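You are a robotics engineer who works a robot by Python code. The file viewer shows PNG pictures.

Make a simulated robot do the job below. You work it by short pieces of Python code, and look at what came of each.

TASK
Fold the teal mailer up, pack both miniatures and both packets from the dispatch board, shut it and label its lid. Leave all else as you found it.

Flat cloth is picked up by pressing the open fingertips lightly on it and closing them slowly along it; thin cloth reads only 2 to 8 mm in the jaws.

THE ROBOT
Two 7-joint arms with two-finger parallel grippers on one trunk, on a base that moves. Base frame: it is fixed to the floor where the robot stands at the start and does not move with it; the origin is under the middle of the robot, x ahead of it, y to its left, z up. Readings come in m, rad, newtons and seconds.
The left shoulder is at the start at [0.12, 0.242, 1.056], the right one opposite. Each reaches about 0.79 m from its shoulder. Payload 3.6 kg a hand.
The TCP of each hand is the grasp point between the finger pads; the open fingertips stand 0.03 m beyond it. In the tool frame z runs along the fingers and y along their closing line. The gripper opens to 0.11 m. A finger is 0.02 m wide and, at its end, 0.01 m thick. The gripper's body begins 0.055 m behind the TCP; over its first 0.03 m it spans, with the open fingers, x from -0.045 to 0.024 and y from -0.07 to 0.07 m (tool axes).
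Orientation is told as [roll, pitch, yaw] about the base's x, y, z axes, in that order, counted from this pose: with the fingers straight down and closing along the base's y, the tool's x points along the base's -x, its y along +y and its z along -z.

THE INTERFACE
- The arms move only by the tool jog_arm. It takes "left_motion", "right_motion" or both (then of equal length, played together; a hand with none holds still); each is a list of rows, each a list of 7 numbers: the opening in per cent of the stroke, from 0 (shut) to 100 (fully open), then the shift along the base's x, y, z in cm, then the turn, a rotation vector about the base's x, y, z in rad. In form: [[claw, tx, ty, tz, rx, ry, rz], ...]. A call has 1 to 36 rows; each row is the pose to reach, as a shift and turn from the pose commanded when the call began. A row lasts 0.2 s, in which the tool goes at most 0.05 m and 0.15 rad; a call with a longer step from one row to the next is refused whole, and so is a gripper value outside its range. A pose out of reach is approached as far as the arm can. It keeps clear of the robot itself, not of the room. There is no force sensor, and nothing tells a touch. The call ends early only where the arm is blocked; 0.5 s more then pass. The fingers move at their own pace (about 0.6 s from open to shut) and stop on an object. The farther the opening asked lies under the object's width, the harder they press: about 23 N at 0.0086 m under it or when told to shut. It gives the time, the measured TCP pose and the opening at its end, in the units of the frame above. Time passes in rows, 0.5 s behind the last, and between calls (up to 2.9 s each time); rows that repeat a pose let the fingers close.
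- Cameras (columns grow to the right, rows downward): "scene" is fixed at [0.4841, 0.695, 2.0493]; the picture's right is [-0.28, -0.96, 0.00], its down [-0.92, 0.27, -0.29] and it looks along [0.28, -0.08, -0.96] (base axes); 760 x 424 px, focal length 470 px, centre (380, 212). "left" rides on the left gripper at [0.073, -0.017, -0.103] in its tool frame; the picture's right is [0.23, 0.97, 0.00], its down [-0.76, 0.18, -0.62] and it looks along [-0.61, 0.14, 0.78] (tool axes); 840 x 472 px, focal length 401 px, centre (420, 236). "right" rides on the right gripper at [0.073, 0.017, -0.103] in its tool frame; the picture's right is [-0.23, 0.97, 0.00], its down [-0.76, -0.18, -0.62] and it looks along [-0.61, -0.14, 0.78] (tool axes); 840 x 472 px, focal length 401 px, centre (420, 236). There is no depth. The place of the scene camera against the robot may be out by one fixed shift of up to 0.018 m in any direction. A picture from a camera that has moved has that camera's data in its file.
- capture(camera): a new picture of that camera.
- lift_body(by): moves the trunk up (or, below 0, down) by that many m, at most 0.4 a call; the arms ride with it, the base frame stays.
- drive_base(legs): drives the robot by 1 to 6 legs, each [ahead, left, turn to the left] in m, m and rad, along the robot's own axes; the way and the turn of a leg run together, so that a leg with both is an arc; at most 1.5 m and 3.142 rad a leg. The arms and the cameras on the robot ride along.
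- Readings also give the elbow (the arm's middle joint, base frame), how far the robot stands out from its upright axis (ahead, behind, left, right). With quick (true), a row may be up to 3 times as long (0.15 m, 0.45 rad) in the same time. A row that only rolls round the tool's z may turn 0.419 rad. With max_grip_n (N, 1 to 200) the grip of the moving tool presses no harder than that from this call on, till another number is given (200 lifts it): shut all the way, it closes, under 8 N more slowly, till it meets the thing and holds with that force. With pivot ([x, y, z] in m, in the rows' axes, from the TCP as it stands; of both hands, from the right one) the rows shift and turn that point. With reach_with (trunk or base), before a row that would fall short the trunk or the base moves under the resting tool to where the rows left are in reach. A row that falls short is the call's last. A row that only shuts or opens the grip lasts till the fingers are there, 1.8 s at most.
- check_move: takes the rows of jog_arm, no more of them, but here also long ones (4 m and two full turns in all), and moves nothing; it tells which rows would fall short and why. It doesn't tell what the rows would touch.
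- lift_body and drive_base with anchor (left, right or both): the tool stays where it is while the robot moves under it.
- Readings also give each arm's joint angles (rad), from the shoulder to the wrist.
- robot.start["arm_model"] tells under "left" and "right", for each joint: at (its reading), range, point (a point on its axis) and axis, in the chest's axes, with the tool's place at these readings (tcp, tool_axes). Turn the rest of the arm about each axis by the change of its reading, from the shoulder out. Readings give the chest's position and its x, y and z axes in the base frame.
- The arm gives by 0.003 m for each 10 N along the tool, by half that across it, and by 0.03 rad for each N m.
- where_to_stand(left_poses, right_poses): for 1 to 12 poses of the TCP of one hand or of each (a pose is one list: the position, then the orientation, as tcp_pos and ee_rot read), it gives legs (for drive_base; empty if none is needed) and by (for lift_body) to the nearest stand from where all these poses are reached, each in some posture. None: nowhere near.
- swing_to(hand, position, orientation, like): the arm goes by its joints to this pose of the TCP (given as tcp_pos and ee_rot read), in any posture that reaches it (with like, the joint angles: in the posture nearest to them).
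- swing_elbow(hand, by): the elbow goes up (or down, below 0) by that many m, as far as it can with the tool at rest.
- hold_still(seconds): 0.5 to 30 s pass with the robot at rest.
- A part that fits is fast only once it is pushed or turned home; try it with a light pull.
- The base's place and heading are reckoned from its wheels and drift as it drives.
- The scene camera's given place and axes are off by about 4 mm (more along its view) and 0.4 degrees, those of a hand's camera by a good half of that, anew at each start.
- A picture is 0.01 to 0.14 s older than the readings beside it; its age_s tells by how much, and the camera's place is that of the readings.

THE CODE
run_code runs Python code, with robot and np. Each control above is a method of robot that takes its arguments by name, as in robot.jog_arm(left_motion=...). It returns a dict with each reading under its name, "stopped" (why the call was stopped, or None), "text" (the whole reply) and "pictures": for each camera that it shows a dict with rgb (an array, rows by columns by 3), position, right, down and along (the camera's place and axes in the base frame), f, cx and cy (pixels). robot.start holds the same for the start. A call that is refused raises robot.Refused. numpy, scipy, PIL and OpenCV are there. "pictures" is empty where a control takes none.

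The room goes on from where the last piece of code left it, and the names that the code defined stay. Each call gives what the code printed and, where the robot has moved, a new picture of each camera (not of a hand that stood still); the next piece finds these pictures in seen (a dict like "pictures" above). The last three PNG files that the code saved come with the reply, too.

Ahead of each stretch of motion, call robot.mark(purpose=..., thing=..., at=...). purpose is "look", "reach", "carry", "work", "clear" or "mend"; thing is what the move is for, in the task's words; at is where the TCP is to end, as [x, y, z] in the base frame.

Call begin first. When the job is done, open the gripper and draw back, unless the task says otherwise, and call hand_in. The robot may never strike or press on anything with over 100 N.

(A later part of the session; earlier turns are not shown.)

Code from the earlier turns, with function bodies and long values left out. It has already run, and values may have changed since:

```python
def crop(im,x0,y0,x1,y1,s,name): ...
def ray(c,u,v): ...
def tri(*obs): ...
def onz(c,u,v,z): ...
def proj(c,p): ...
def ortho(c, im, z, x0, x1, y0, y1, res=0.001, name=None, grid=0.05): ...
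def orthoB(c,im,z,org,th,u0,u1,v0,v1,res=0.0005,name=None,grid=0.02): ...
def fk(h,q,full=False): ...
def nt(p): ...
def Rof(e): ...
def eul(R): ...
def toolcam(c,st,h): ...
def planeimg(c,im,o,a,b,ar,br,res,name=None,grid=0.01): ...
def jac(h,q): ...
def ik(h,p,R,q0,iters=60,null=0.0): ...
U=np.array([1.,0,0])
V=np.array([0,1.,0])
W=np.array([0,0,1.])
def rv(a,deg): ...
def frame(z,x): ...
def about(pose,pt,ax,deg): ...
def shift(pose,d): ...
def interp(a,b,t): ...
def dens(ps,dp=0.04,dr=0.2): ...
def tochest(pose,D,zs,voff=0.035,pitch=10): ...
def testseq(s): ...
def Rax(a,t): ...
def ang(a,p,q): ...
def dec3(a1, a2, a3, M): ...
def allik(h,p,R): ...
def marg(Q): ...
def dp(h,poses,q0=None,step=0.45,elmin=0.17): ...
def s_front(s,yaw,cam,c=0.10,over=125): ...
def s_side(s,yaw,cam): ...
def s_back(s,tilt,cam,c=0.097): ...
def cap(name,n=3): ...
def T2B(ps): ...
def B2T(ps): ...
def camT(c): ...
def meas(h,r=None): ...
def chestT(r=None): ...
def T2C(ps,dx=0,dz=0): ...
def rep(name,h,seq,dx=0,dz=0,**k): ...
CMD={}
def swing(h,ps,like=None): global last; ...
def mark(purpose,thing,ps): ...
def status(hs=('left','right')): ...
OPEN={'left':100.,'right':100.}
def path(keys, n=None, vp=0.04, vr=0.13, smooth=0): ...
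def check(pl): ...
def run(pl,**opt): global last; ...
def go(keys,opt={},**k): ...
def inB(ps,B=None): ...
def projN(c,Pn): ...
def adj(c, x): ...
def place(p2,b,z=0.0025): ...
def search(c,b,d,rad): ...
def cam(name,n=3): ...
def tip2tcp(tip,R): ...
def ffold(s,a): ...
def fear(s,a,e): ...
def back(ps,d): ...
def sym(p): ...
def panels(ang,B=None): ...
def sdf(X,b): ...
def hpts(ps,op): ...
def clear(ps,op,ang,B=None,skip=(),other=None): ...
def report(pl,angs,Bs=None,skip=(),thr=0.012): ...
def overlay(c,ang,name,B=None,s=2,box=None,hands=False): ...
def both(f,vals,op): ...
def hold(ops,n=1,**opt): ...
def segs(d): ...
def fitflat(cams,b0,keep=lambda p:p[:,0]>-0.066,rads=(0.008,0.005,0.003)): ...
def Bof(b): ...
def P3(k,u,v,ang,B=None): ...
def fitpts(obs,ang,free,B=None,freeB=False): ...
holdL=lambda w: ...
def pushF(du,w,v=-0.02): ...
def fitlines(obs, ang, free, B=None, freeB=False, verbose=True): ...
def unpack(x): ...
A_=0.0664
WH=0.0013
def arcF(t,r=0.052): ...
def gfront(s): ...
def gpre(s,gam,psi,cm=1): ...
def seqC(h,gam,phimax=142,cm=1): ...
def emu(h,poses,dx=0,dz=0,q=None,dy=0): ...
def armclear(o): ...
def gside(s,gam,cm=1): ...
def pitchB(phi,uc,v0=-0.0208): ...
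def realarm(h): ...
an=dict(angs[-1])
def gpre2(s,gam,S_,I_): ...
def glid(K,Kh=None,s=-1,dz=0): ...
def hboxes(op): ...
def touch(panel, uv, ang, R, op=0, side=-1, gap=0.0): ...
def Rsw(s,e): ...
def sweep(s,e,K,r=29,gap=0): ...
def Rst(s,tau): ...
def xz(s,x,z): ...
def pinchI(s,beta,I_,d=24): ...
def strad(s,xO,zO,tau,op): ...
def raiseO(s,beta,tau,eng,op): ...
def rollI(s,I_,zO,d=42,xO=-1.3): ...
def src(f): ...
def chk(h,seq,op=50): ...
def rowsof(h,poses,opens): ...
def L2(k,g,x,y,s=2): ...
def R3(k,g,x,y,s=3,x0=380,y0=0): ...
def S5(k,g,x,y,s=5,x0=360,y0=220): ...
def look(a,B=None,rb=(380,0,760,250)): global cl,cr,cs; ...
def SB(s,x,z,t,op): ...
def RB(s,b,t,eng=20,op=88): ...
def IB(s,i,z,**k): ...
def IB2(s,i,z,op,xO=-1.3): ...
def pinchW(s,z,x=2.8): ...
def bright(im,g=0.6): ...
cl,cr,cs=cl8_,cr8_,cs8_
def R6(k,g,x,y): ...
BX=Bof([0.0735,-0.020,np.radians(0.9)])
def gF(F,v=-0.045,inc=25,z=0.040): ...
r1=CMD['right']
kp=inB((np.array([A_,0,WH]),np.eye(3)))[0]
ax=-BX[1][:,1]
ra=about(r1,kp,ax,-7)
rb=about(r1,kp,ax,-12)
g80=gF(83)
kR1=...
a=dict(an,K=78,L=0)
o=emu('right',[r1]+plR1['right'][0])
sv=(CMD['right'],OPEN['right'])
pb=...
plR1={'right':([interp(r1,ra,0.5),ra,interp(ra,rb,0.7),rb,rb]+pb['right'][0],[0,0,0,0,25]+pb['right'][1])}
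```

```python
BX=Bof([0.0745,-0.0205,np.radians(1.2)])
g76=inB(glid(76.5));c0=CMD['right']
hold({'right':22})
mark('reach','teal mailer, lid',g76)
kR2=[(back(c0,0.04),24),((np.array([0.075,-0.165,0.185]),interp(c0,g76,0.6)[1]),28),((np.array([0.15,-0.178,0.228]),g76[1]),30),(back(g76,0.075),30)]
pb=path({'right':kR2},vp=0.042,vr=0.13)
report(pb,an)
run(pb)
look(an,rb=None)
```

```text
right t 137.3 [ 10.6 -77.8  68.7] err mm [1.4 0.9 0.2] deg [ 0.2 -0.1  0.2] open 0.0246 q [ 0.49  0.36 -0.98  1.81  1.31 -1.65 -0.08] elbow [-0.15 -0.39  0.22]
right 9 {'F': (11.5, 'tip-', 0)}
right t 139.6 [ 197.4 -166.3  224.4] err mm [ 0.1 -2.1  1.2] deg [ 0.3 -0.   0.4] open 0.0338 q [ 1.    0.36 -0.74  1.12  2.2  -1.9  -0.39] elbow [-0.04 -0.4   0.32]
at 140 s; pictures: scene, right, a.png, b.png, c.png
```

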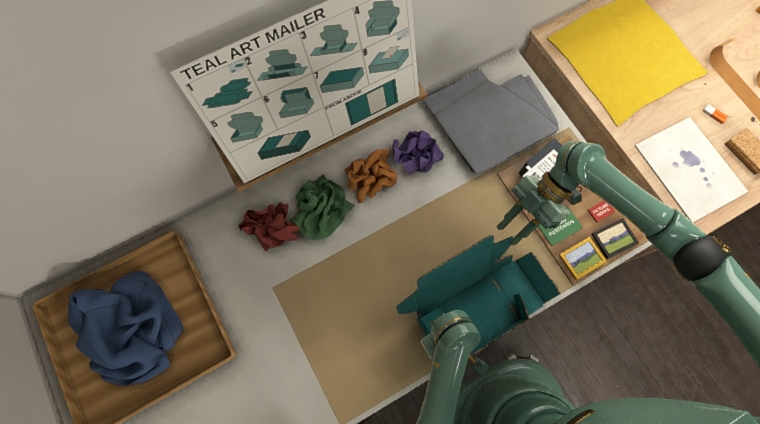

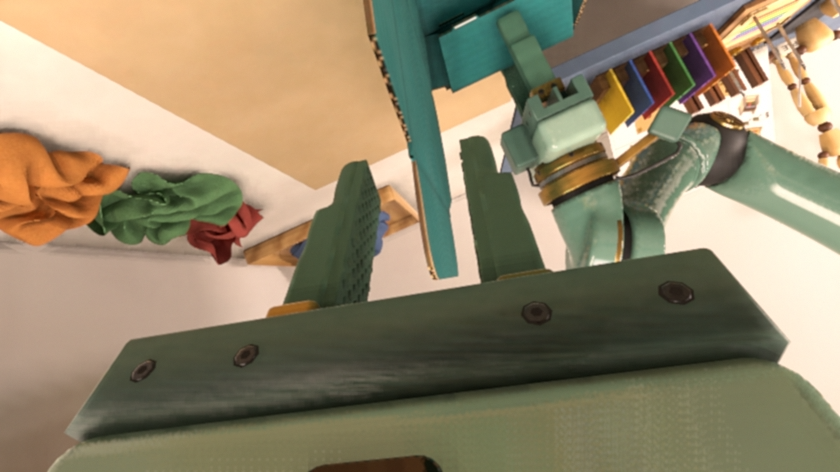

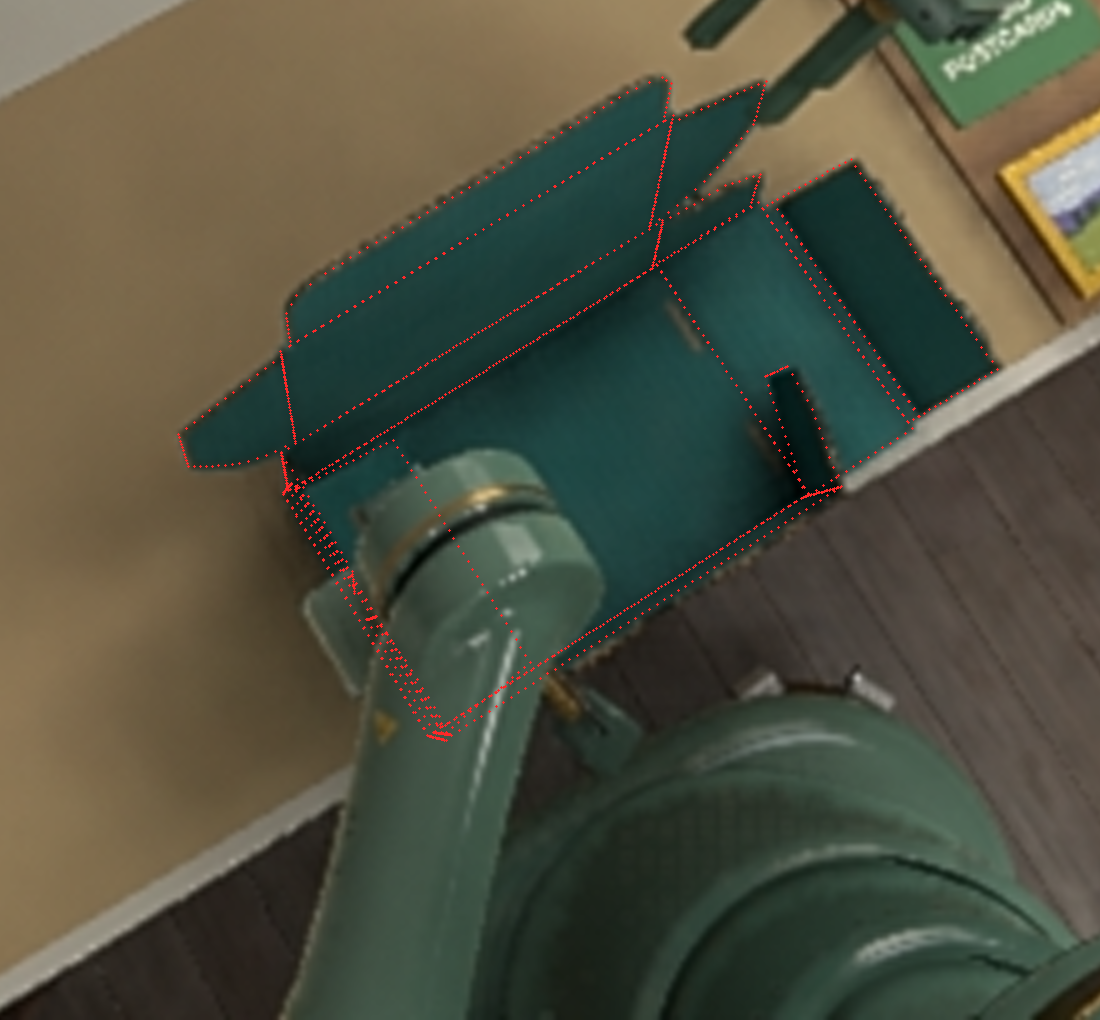

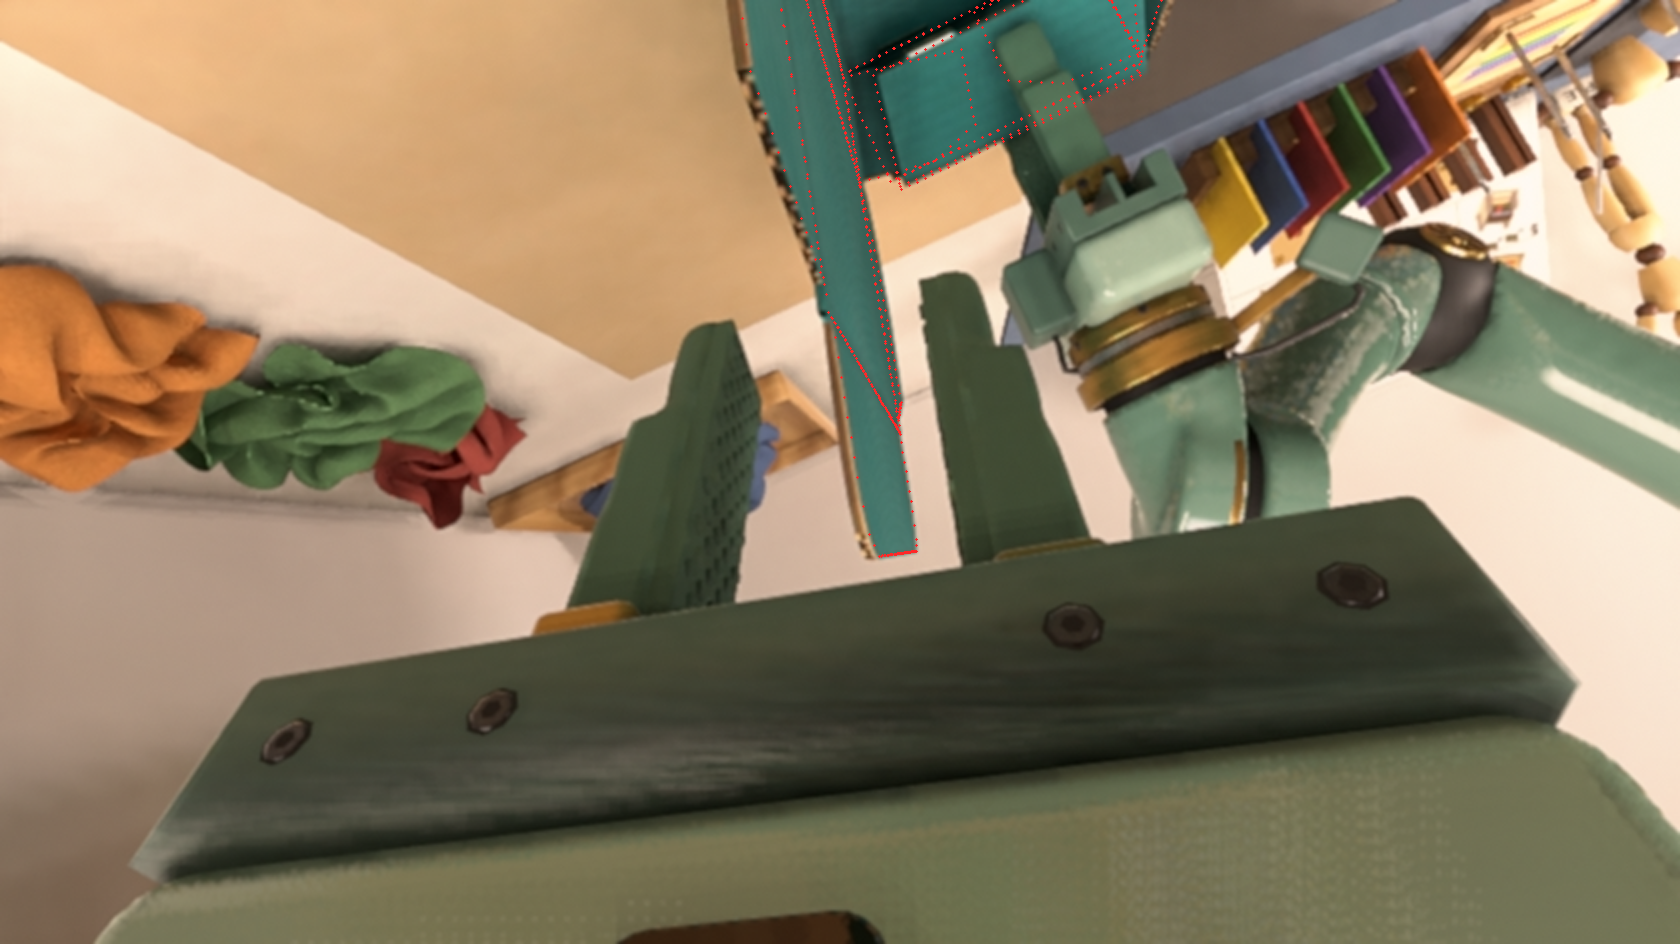

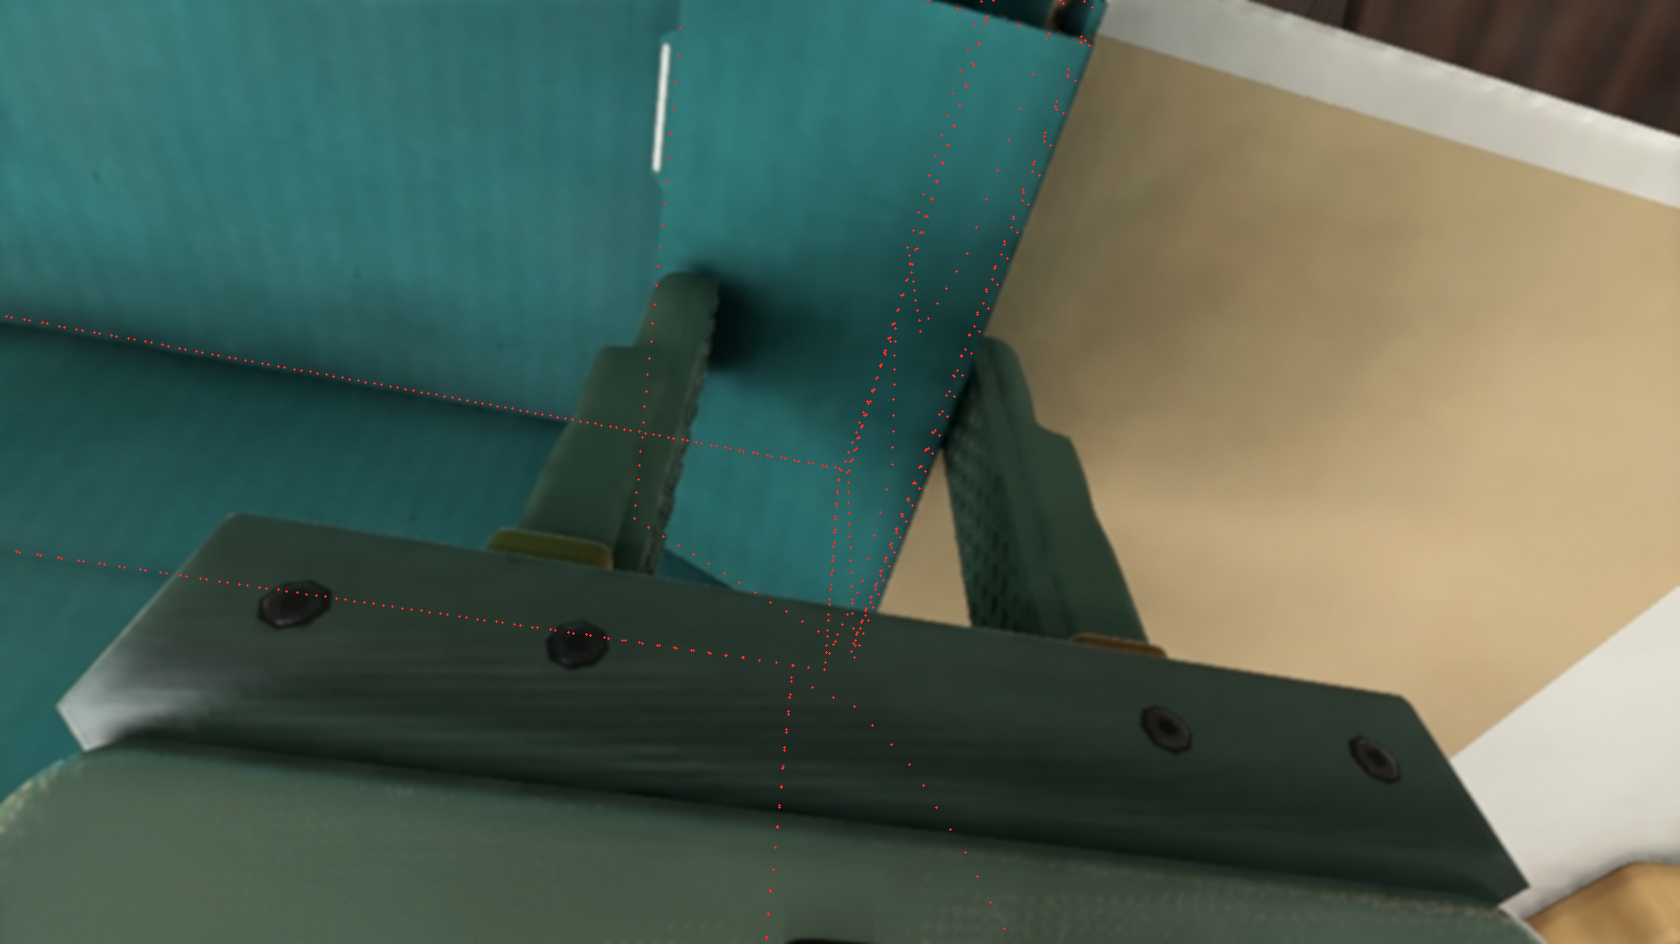

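```python
go({'right':[(g76,30)]},vp=0.03)
hold({'right':0})
mark('work','teal mailer, back wall',inB(glid(90.5,91)))
go({'right':[(inB(glid(83)),0),(inB(glid(90.5,91,dz=-0.0005)),0)]},vp=0.012,vr=0.08)
an.update(K=88,L=2.5,F=87)
look(an)
```

```text
right t 140.8 [ 182.8 -112.9  169.7] err mm [-0.9 -1.4 -2. ] deg [ 0.3 -0.1  0.2] open 0.0338 q [ 0.92  0.25 -0.76  1.09  2.03 -1.76 -0.47] elbow [-0.05 -0.37  0.3 ]
right t 141.5 [ 183.2 -112.8  169.7] err mm [-0.5 -1.4 -2. ] deg [ 0.1 -0.2  0.2] open 0.0025 q [ 0.92  0.25 -0.76  1.09  2.03 -1.76 -0.46] elbow [-0.05 -0.37  0.3 ]
right t 143.1 [ 141.9 -113.   175.5] err mm [ 0.6 -0.6 -0.5] deg [ 0.1 -0.1  0.1] open 0.0025 q [ 0.71  0.38 -0.7   1.55  1.78 -1.59 -0.47] elbow [-0.09 -0.41  0.26]
at 143 s; pictures: scene, right, a.png, b.png, c.png
```

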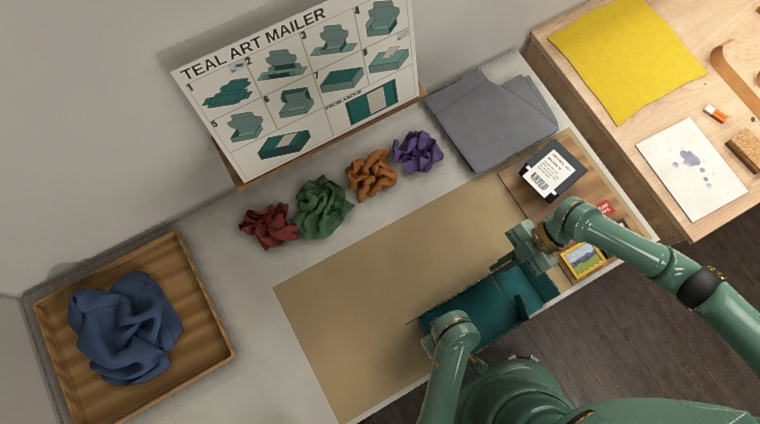

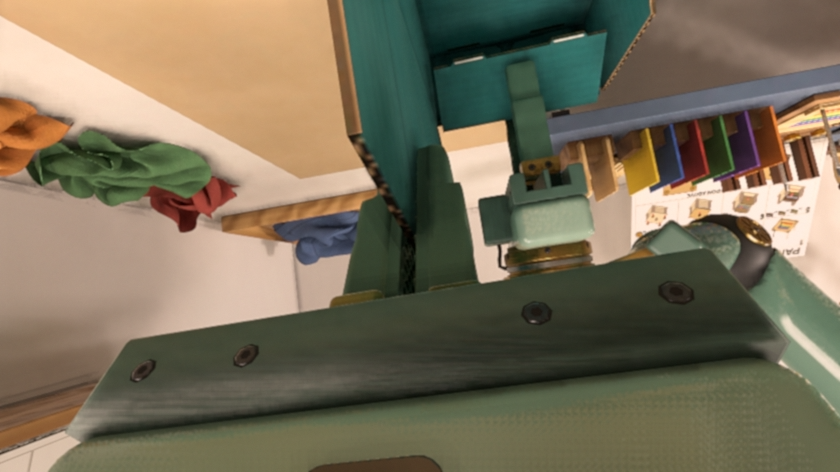

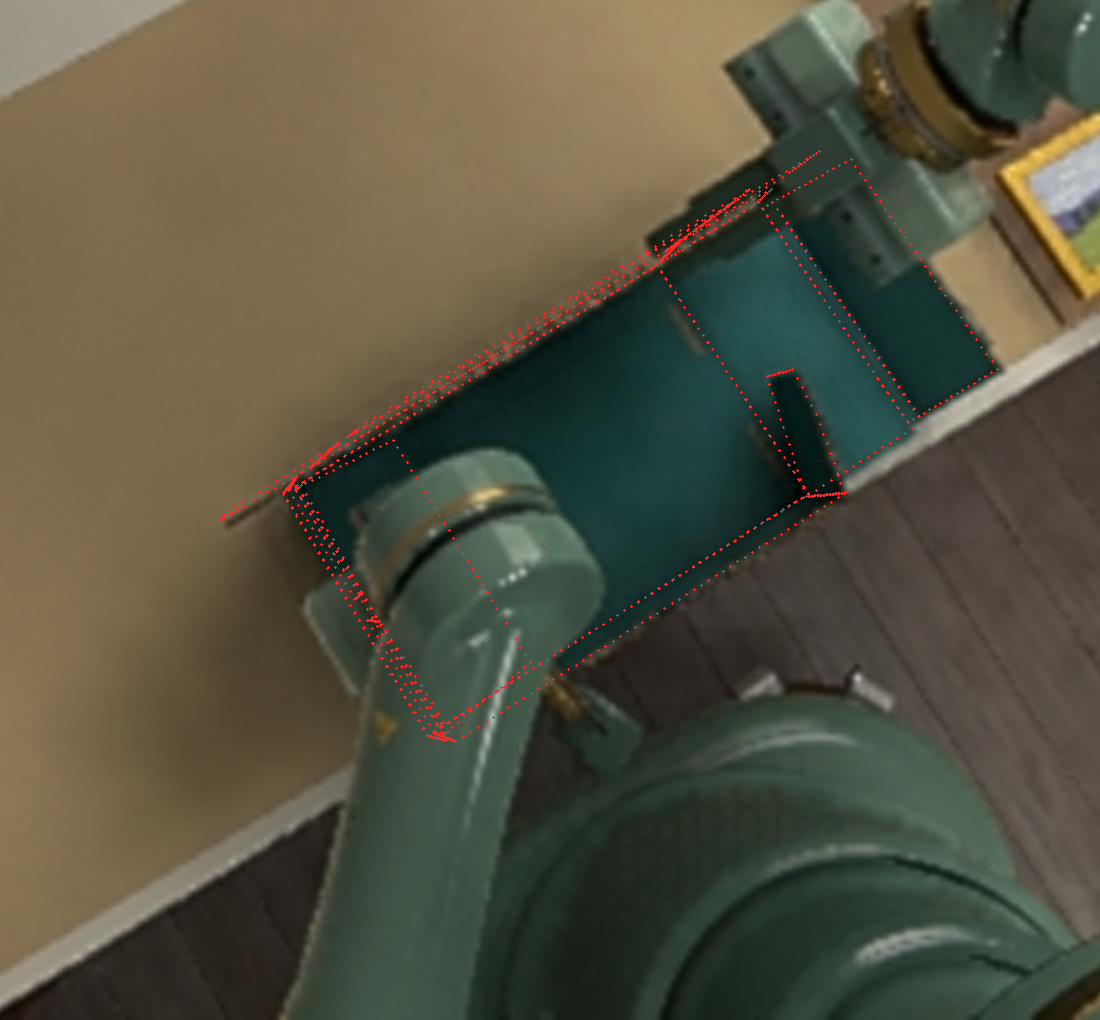

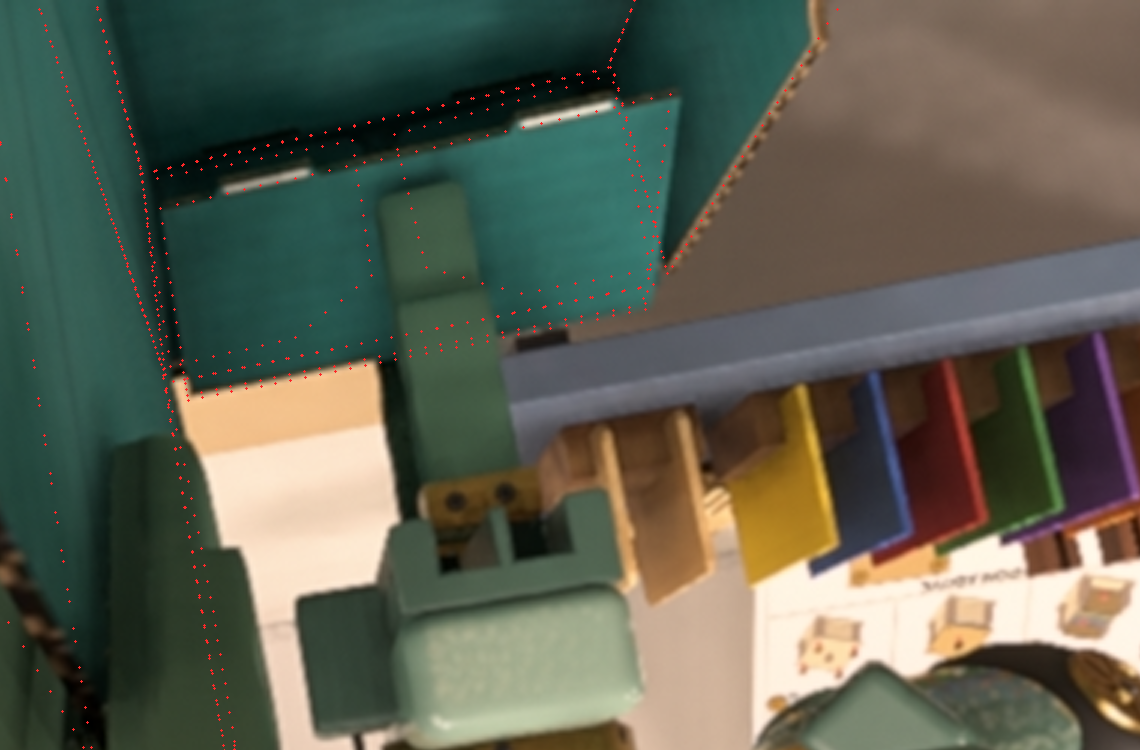

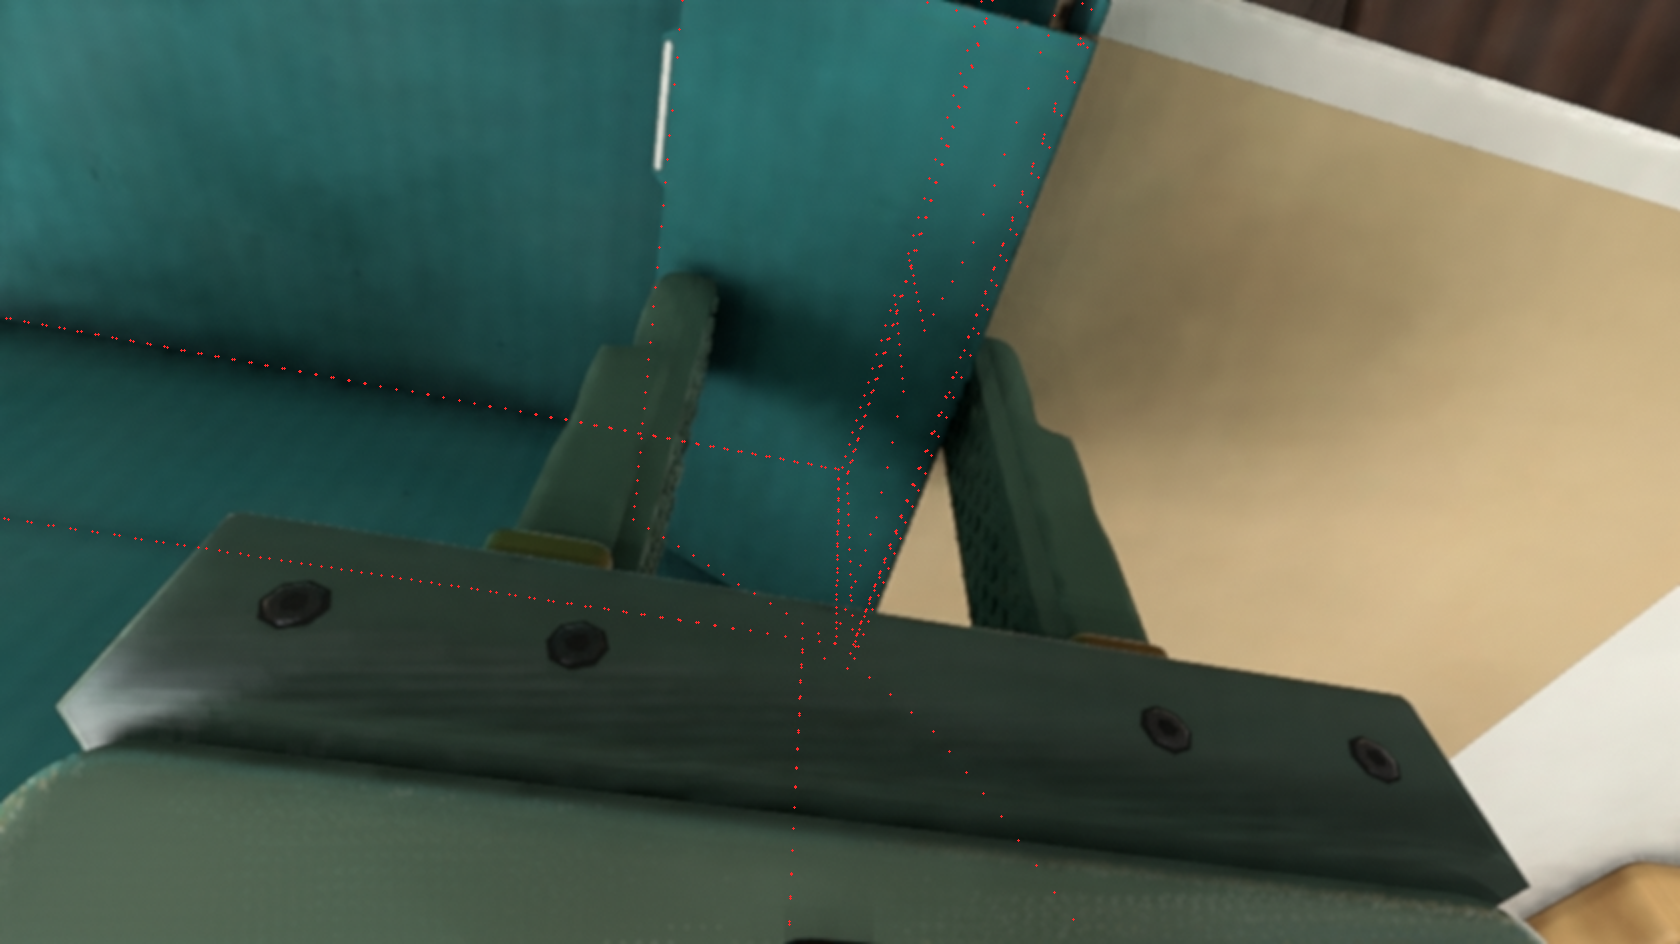

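```python
U0=-0.002
rs_=[SB(1,-0.8,46,0,41.5),SB(1,-0.3,41.5,0,36),SB(1,-0.3,37.5,0,30.5),SB(1,-0.3,35,0,27)]
mark('work','teal mailer, left inner wall',SB(1,-0.3,24,0,9)[0])
run({'left':([r[0] for r in rs_],[r[1] for r in rs_])});status(['right'])
an.update(Il=123,Sl=25,Ol=90)
look(an)
```

```text
left t 144.2 [70.4 79.2 68.2] err mm [0.  0.4 1.9] deg [ 0.1 -0.1  0.2] open 0.0275 q [ 0.46  0.32 -0.68  1.73  1.36 -2.31  1.59] elbow [-0.15  0.26  0.21]
right t 144.2 [ 141.1 -113.7  175.8] err mm [-0.3 -1.4 -0.2] deg [-0.1 -0.3  0.3] open 0.0025 q [ 0.71  0.38 -0.7   1.54  1.78 -1.6  -0.47] elbow [-0.09 -0.41  0.26]
at 144 s; pictures: scene, left, a.png, b.png, c.png
```

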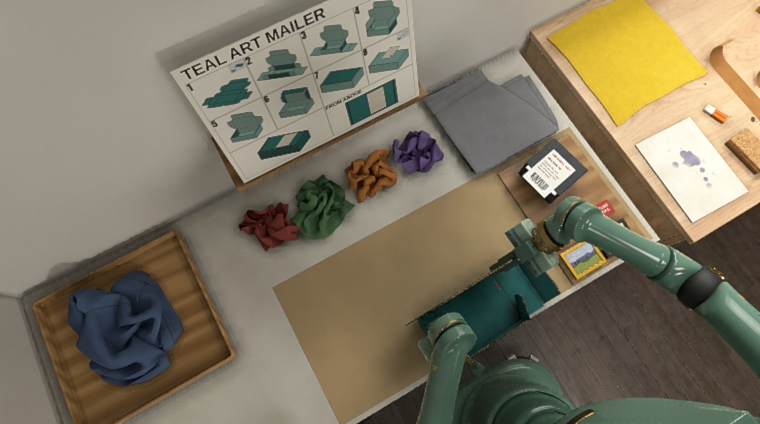

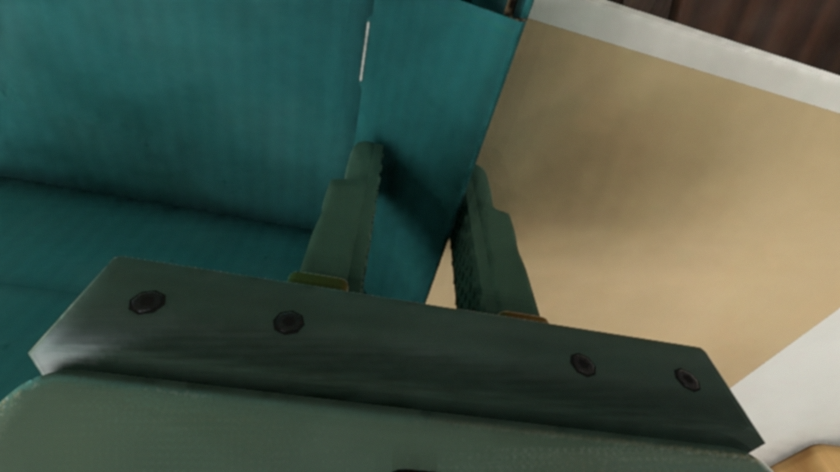

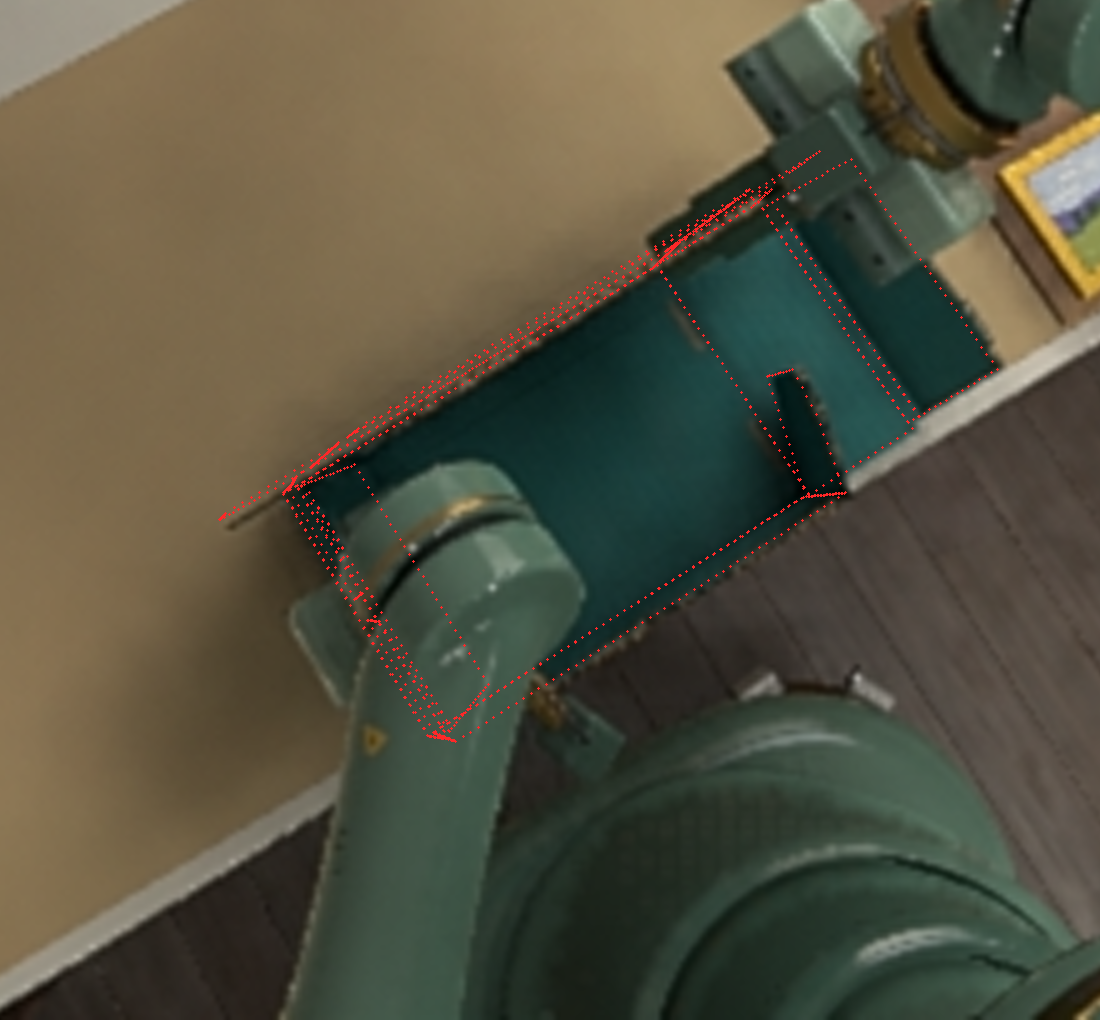

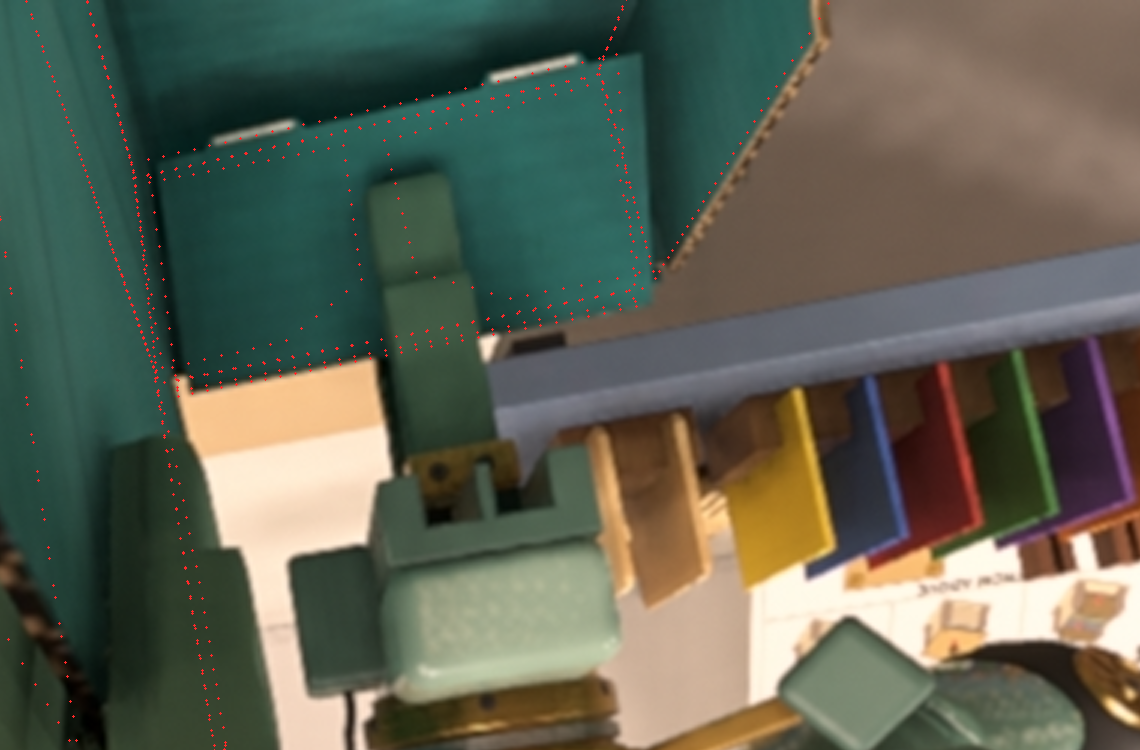

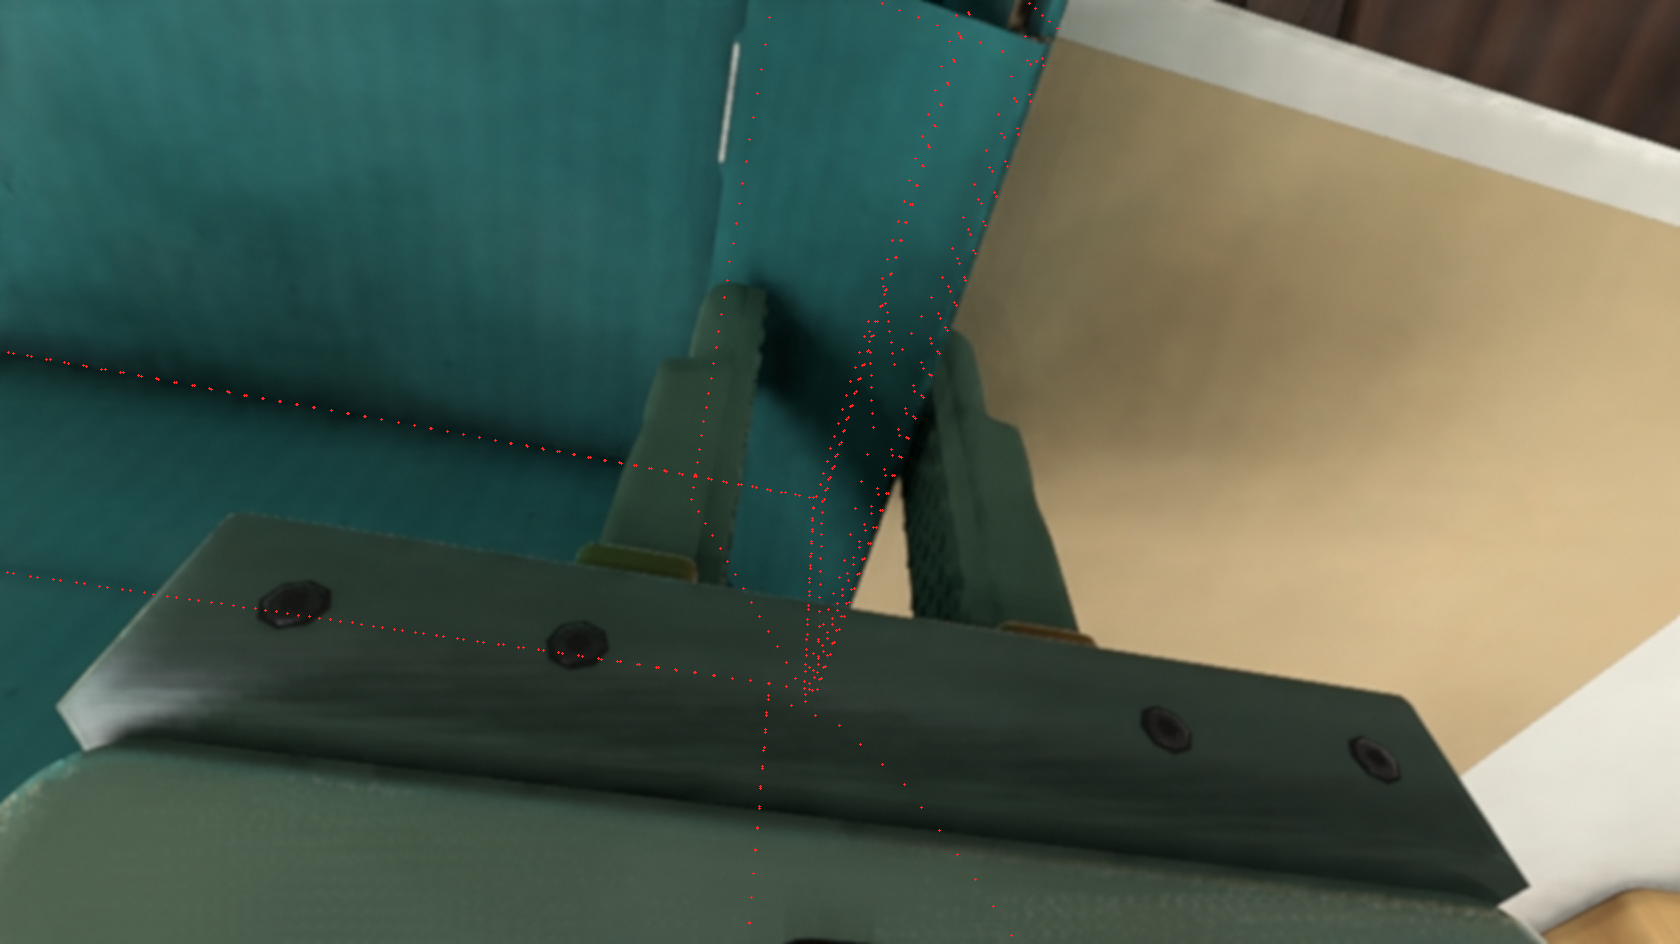

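```python
rs_=[SB(1,-0.5,32.5,0,23.5),SB(1,-0.5,30,0,20),SB(1,-0.5,28,0,16.5)]
run({'left':([r[0] for r in rs_],[r[1] for r in rs_])});status(['right'])
an.update(Il=135,Sl=28,Ol=90)
look(an)
```

```text
left t 145.3 [70.3 83.6 62.7] err mm [ 0.  -0.7  3.4] deg [ 0.1 -0.3  0.3] open 0.0188 q [ 0.44  0.33 -0.68  1.72  1.32 -2.27  1.56] elbow [-0.16  0.26  0.21]
right t 145.3 [ 140.8 -113.7  175.6] err mm [-0.5 -1.4 -0.4] deg [ 0.1 -0.2  0.2] open 0.0025 q [ 0.71  0.38 -0.7   1.54  1.78 -1.6  -0.47] elbow [-0.09 -0.41  0.26]
at 145 s; pictures: scene, left, a.png, b.png, c.png
```

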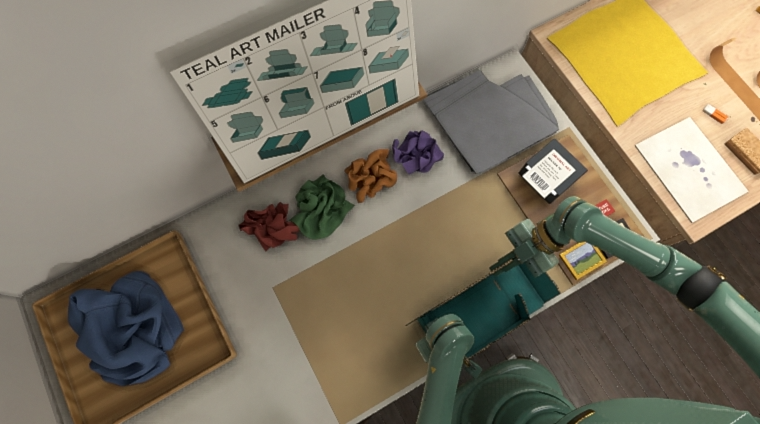

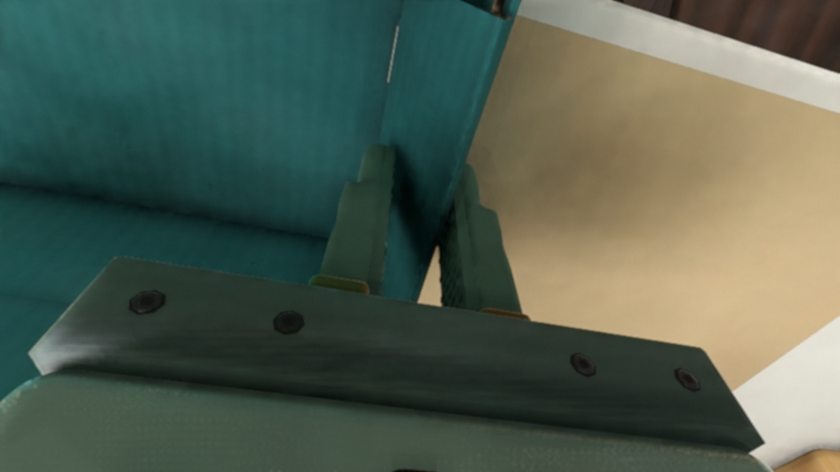

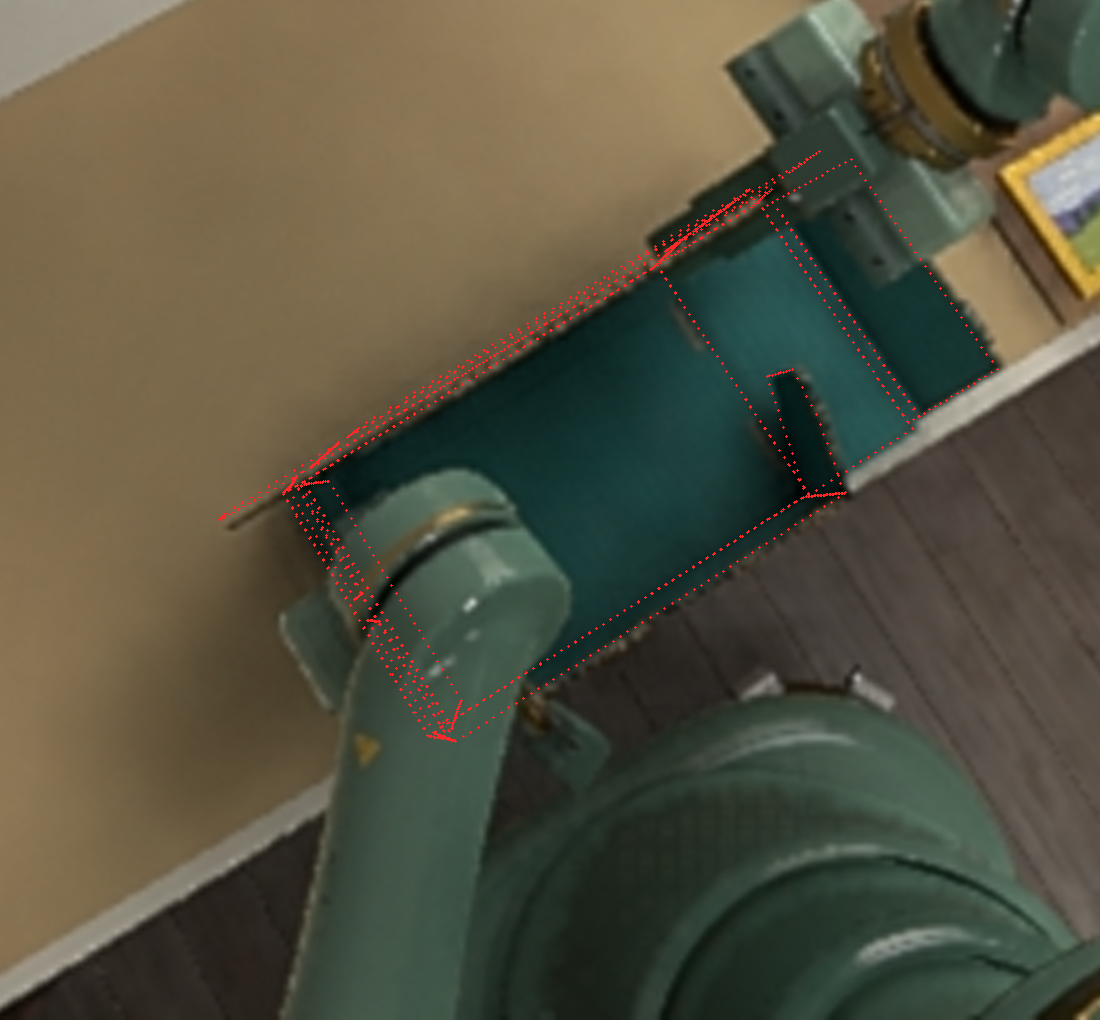

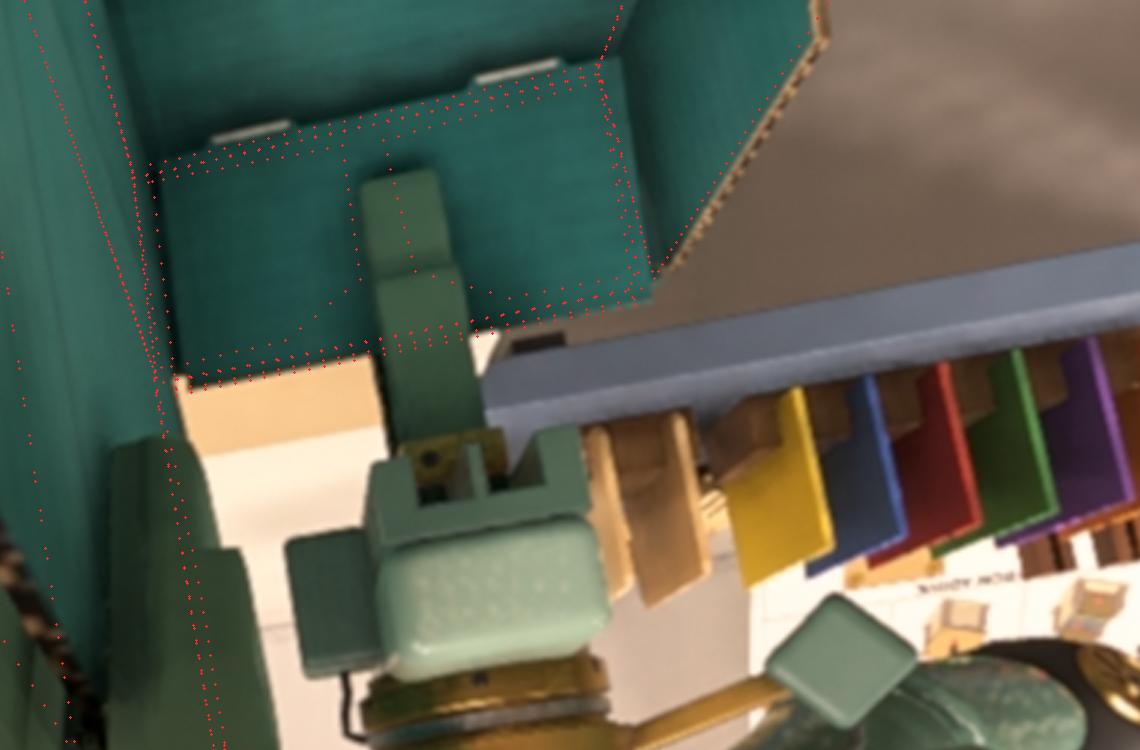

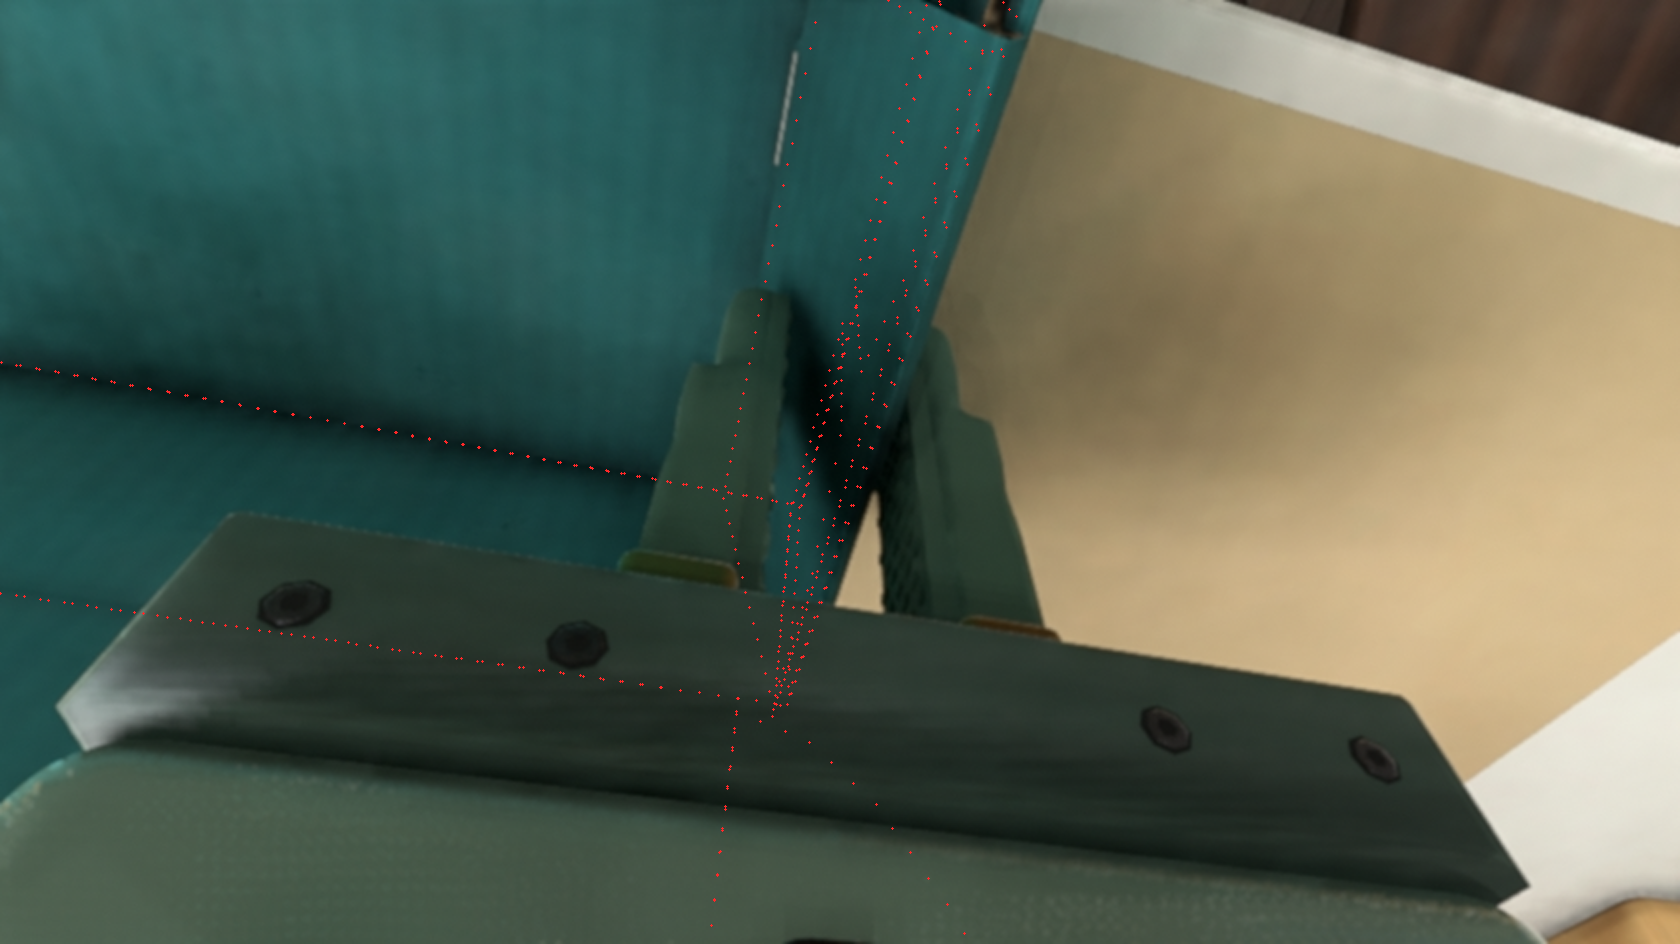

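```python
rs_=[SB(1,-0.5,28,0,13),SB(1,-0.5,27.5,0,9.5)]
pw=SB(1,-0.5,27,0,8)[0]
run({'left':([r[0] for r in rs_]+[pw,pw],[r[1] for r in rs_]+[3,0])});status(['right'])
an.update(Il=130,Sl=50,Ol=90)
look(an)
crop(bright(cr['rgb']),420,0,680,150,6,'b.png')
```

```text
left t 146.6 [70.1 87.1 61.5] err mm [-0.1 -1.4  3.2] deg [-0.3 -0.3  0.2] open 0.0153 q [ 0.44  0.34 -0.67  1.72  1.32 -2.25  1.54] elbow [-0.16  0.26  0.21]
right t 146.6 [ 142.  -111.2  175.5] err mm [ 0.7  1.1 -0.5] deg [0.3 0.1 0.3] open 0.0025 q [ 0.71  0.37 -0.7   1.54  1.78 -1.59 -0.47] elbow [-0.09 -0.41  0.26]
at 150 s; pictures: scene, left, a.png, c.png, b.png
```

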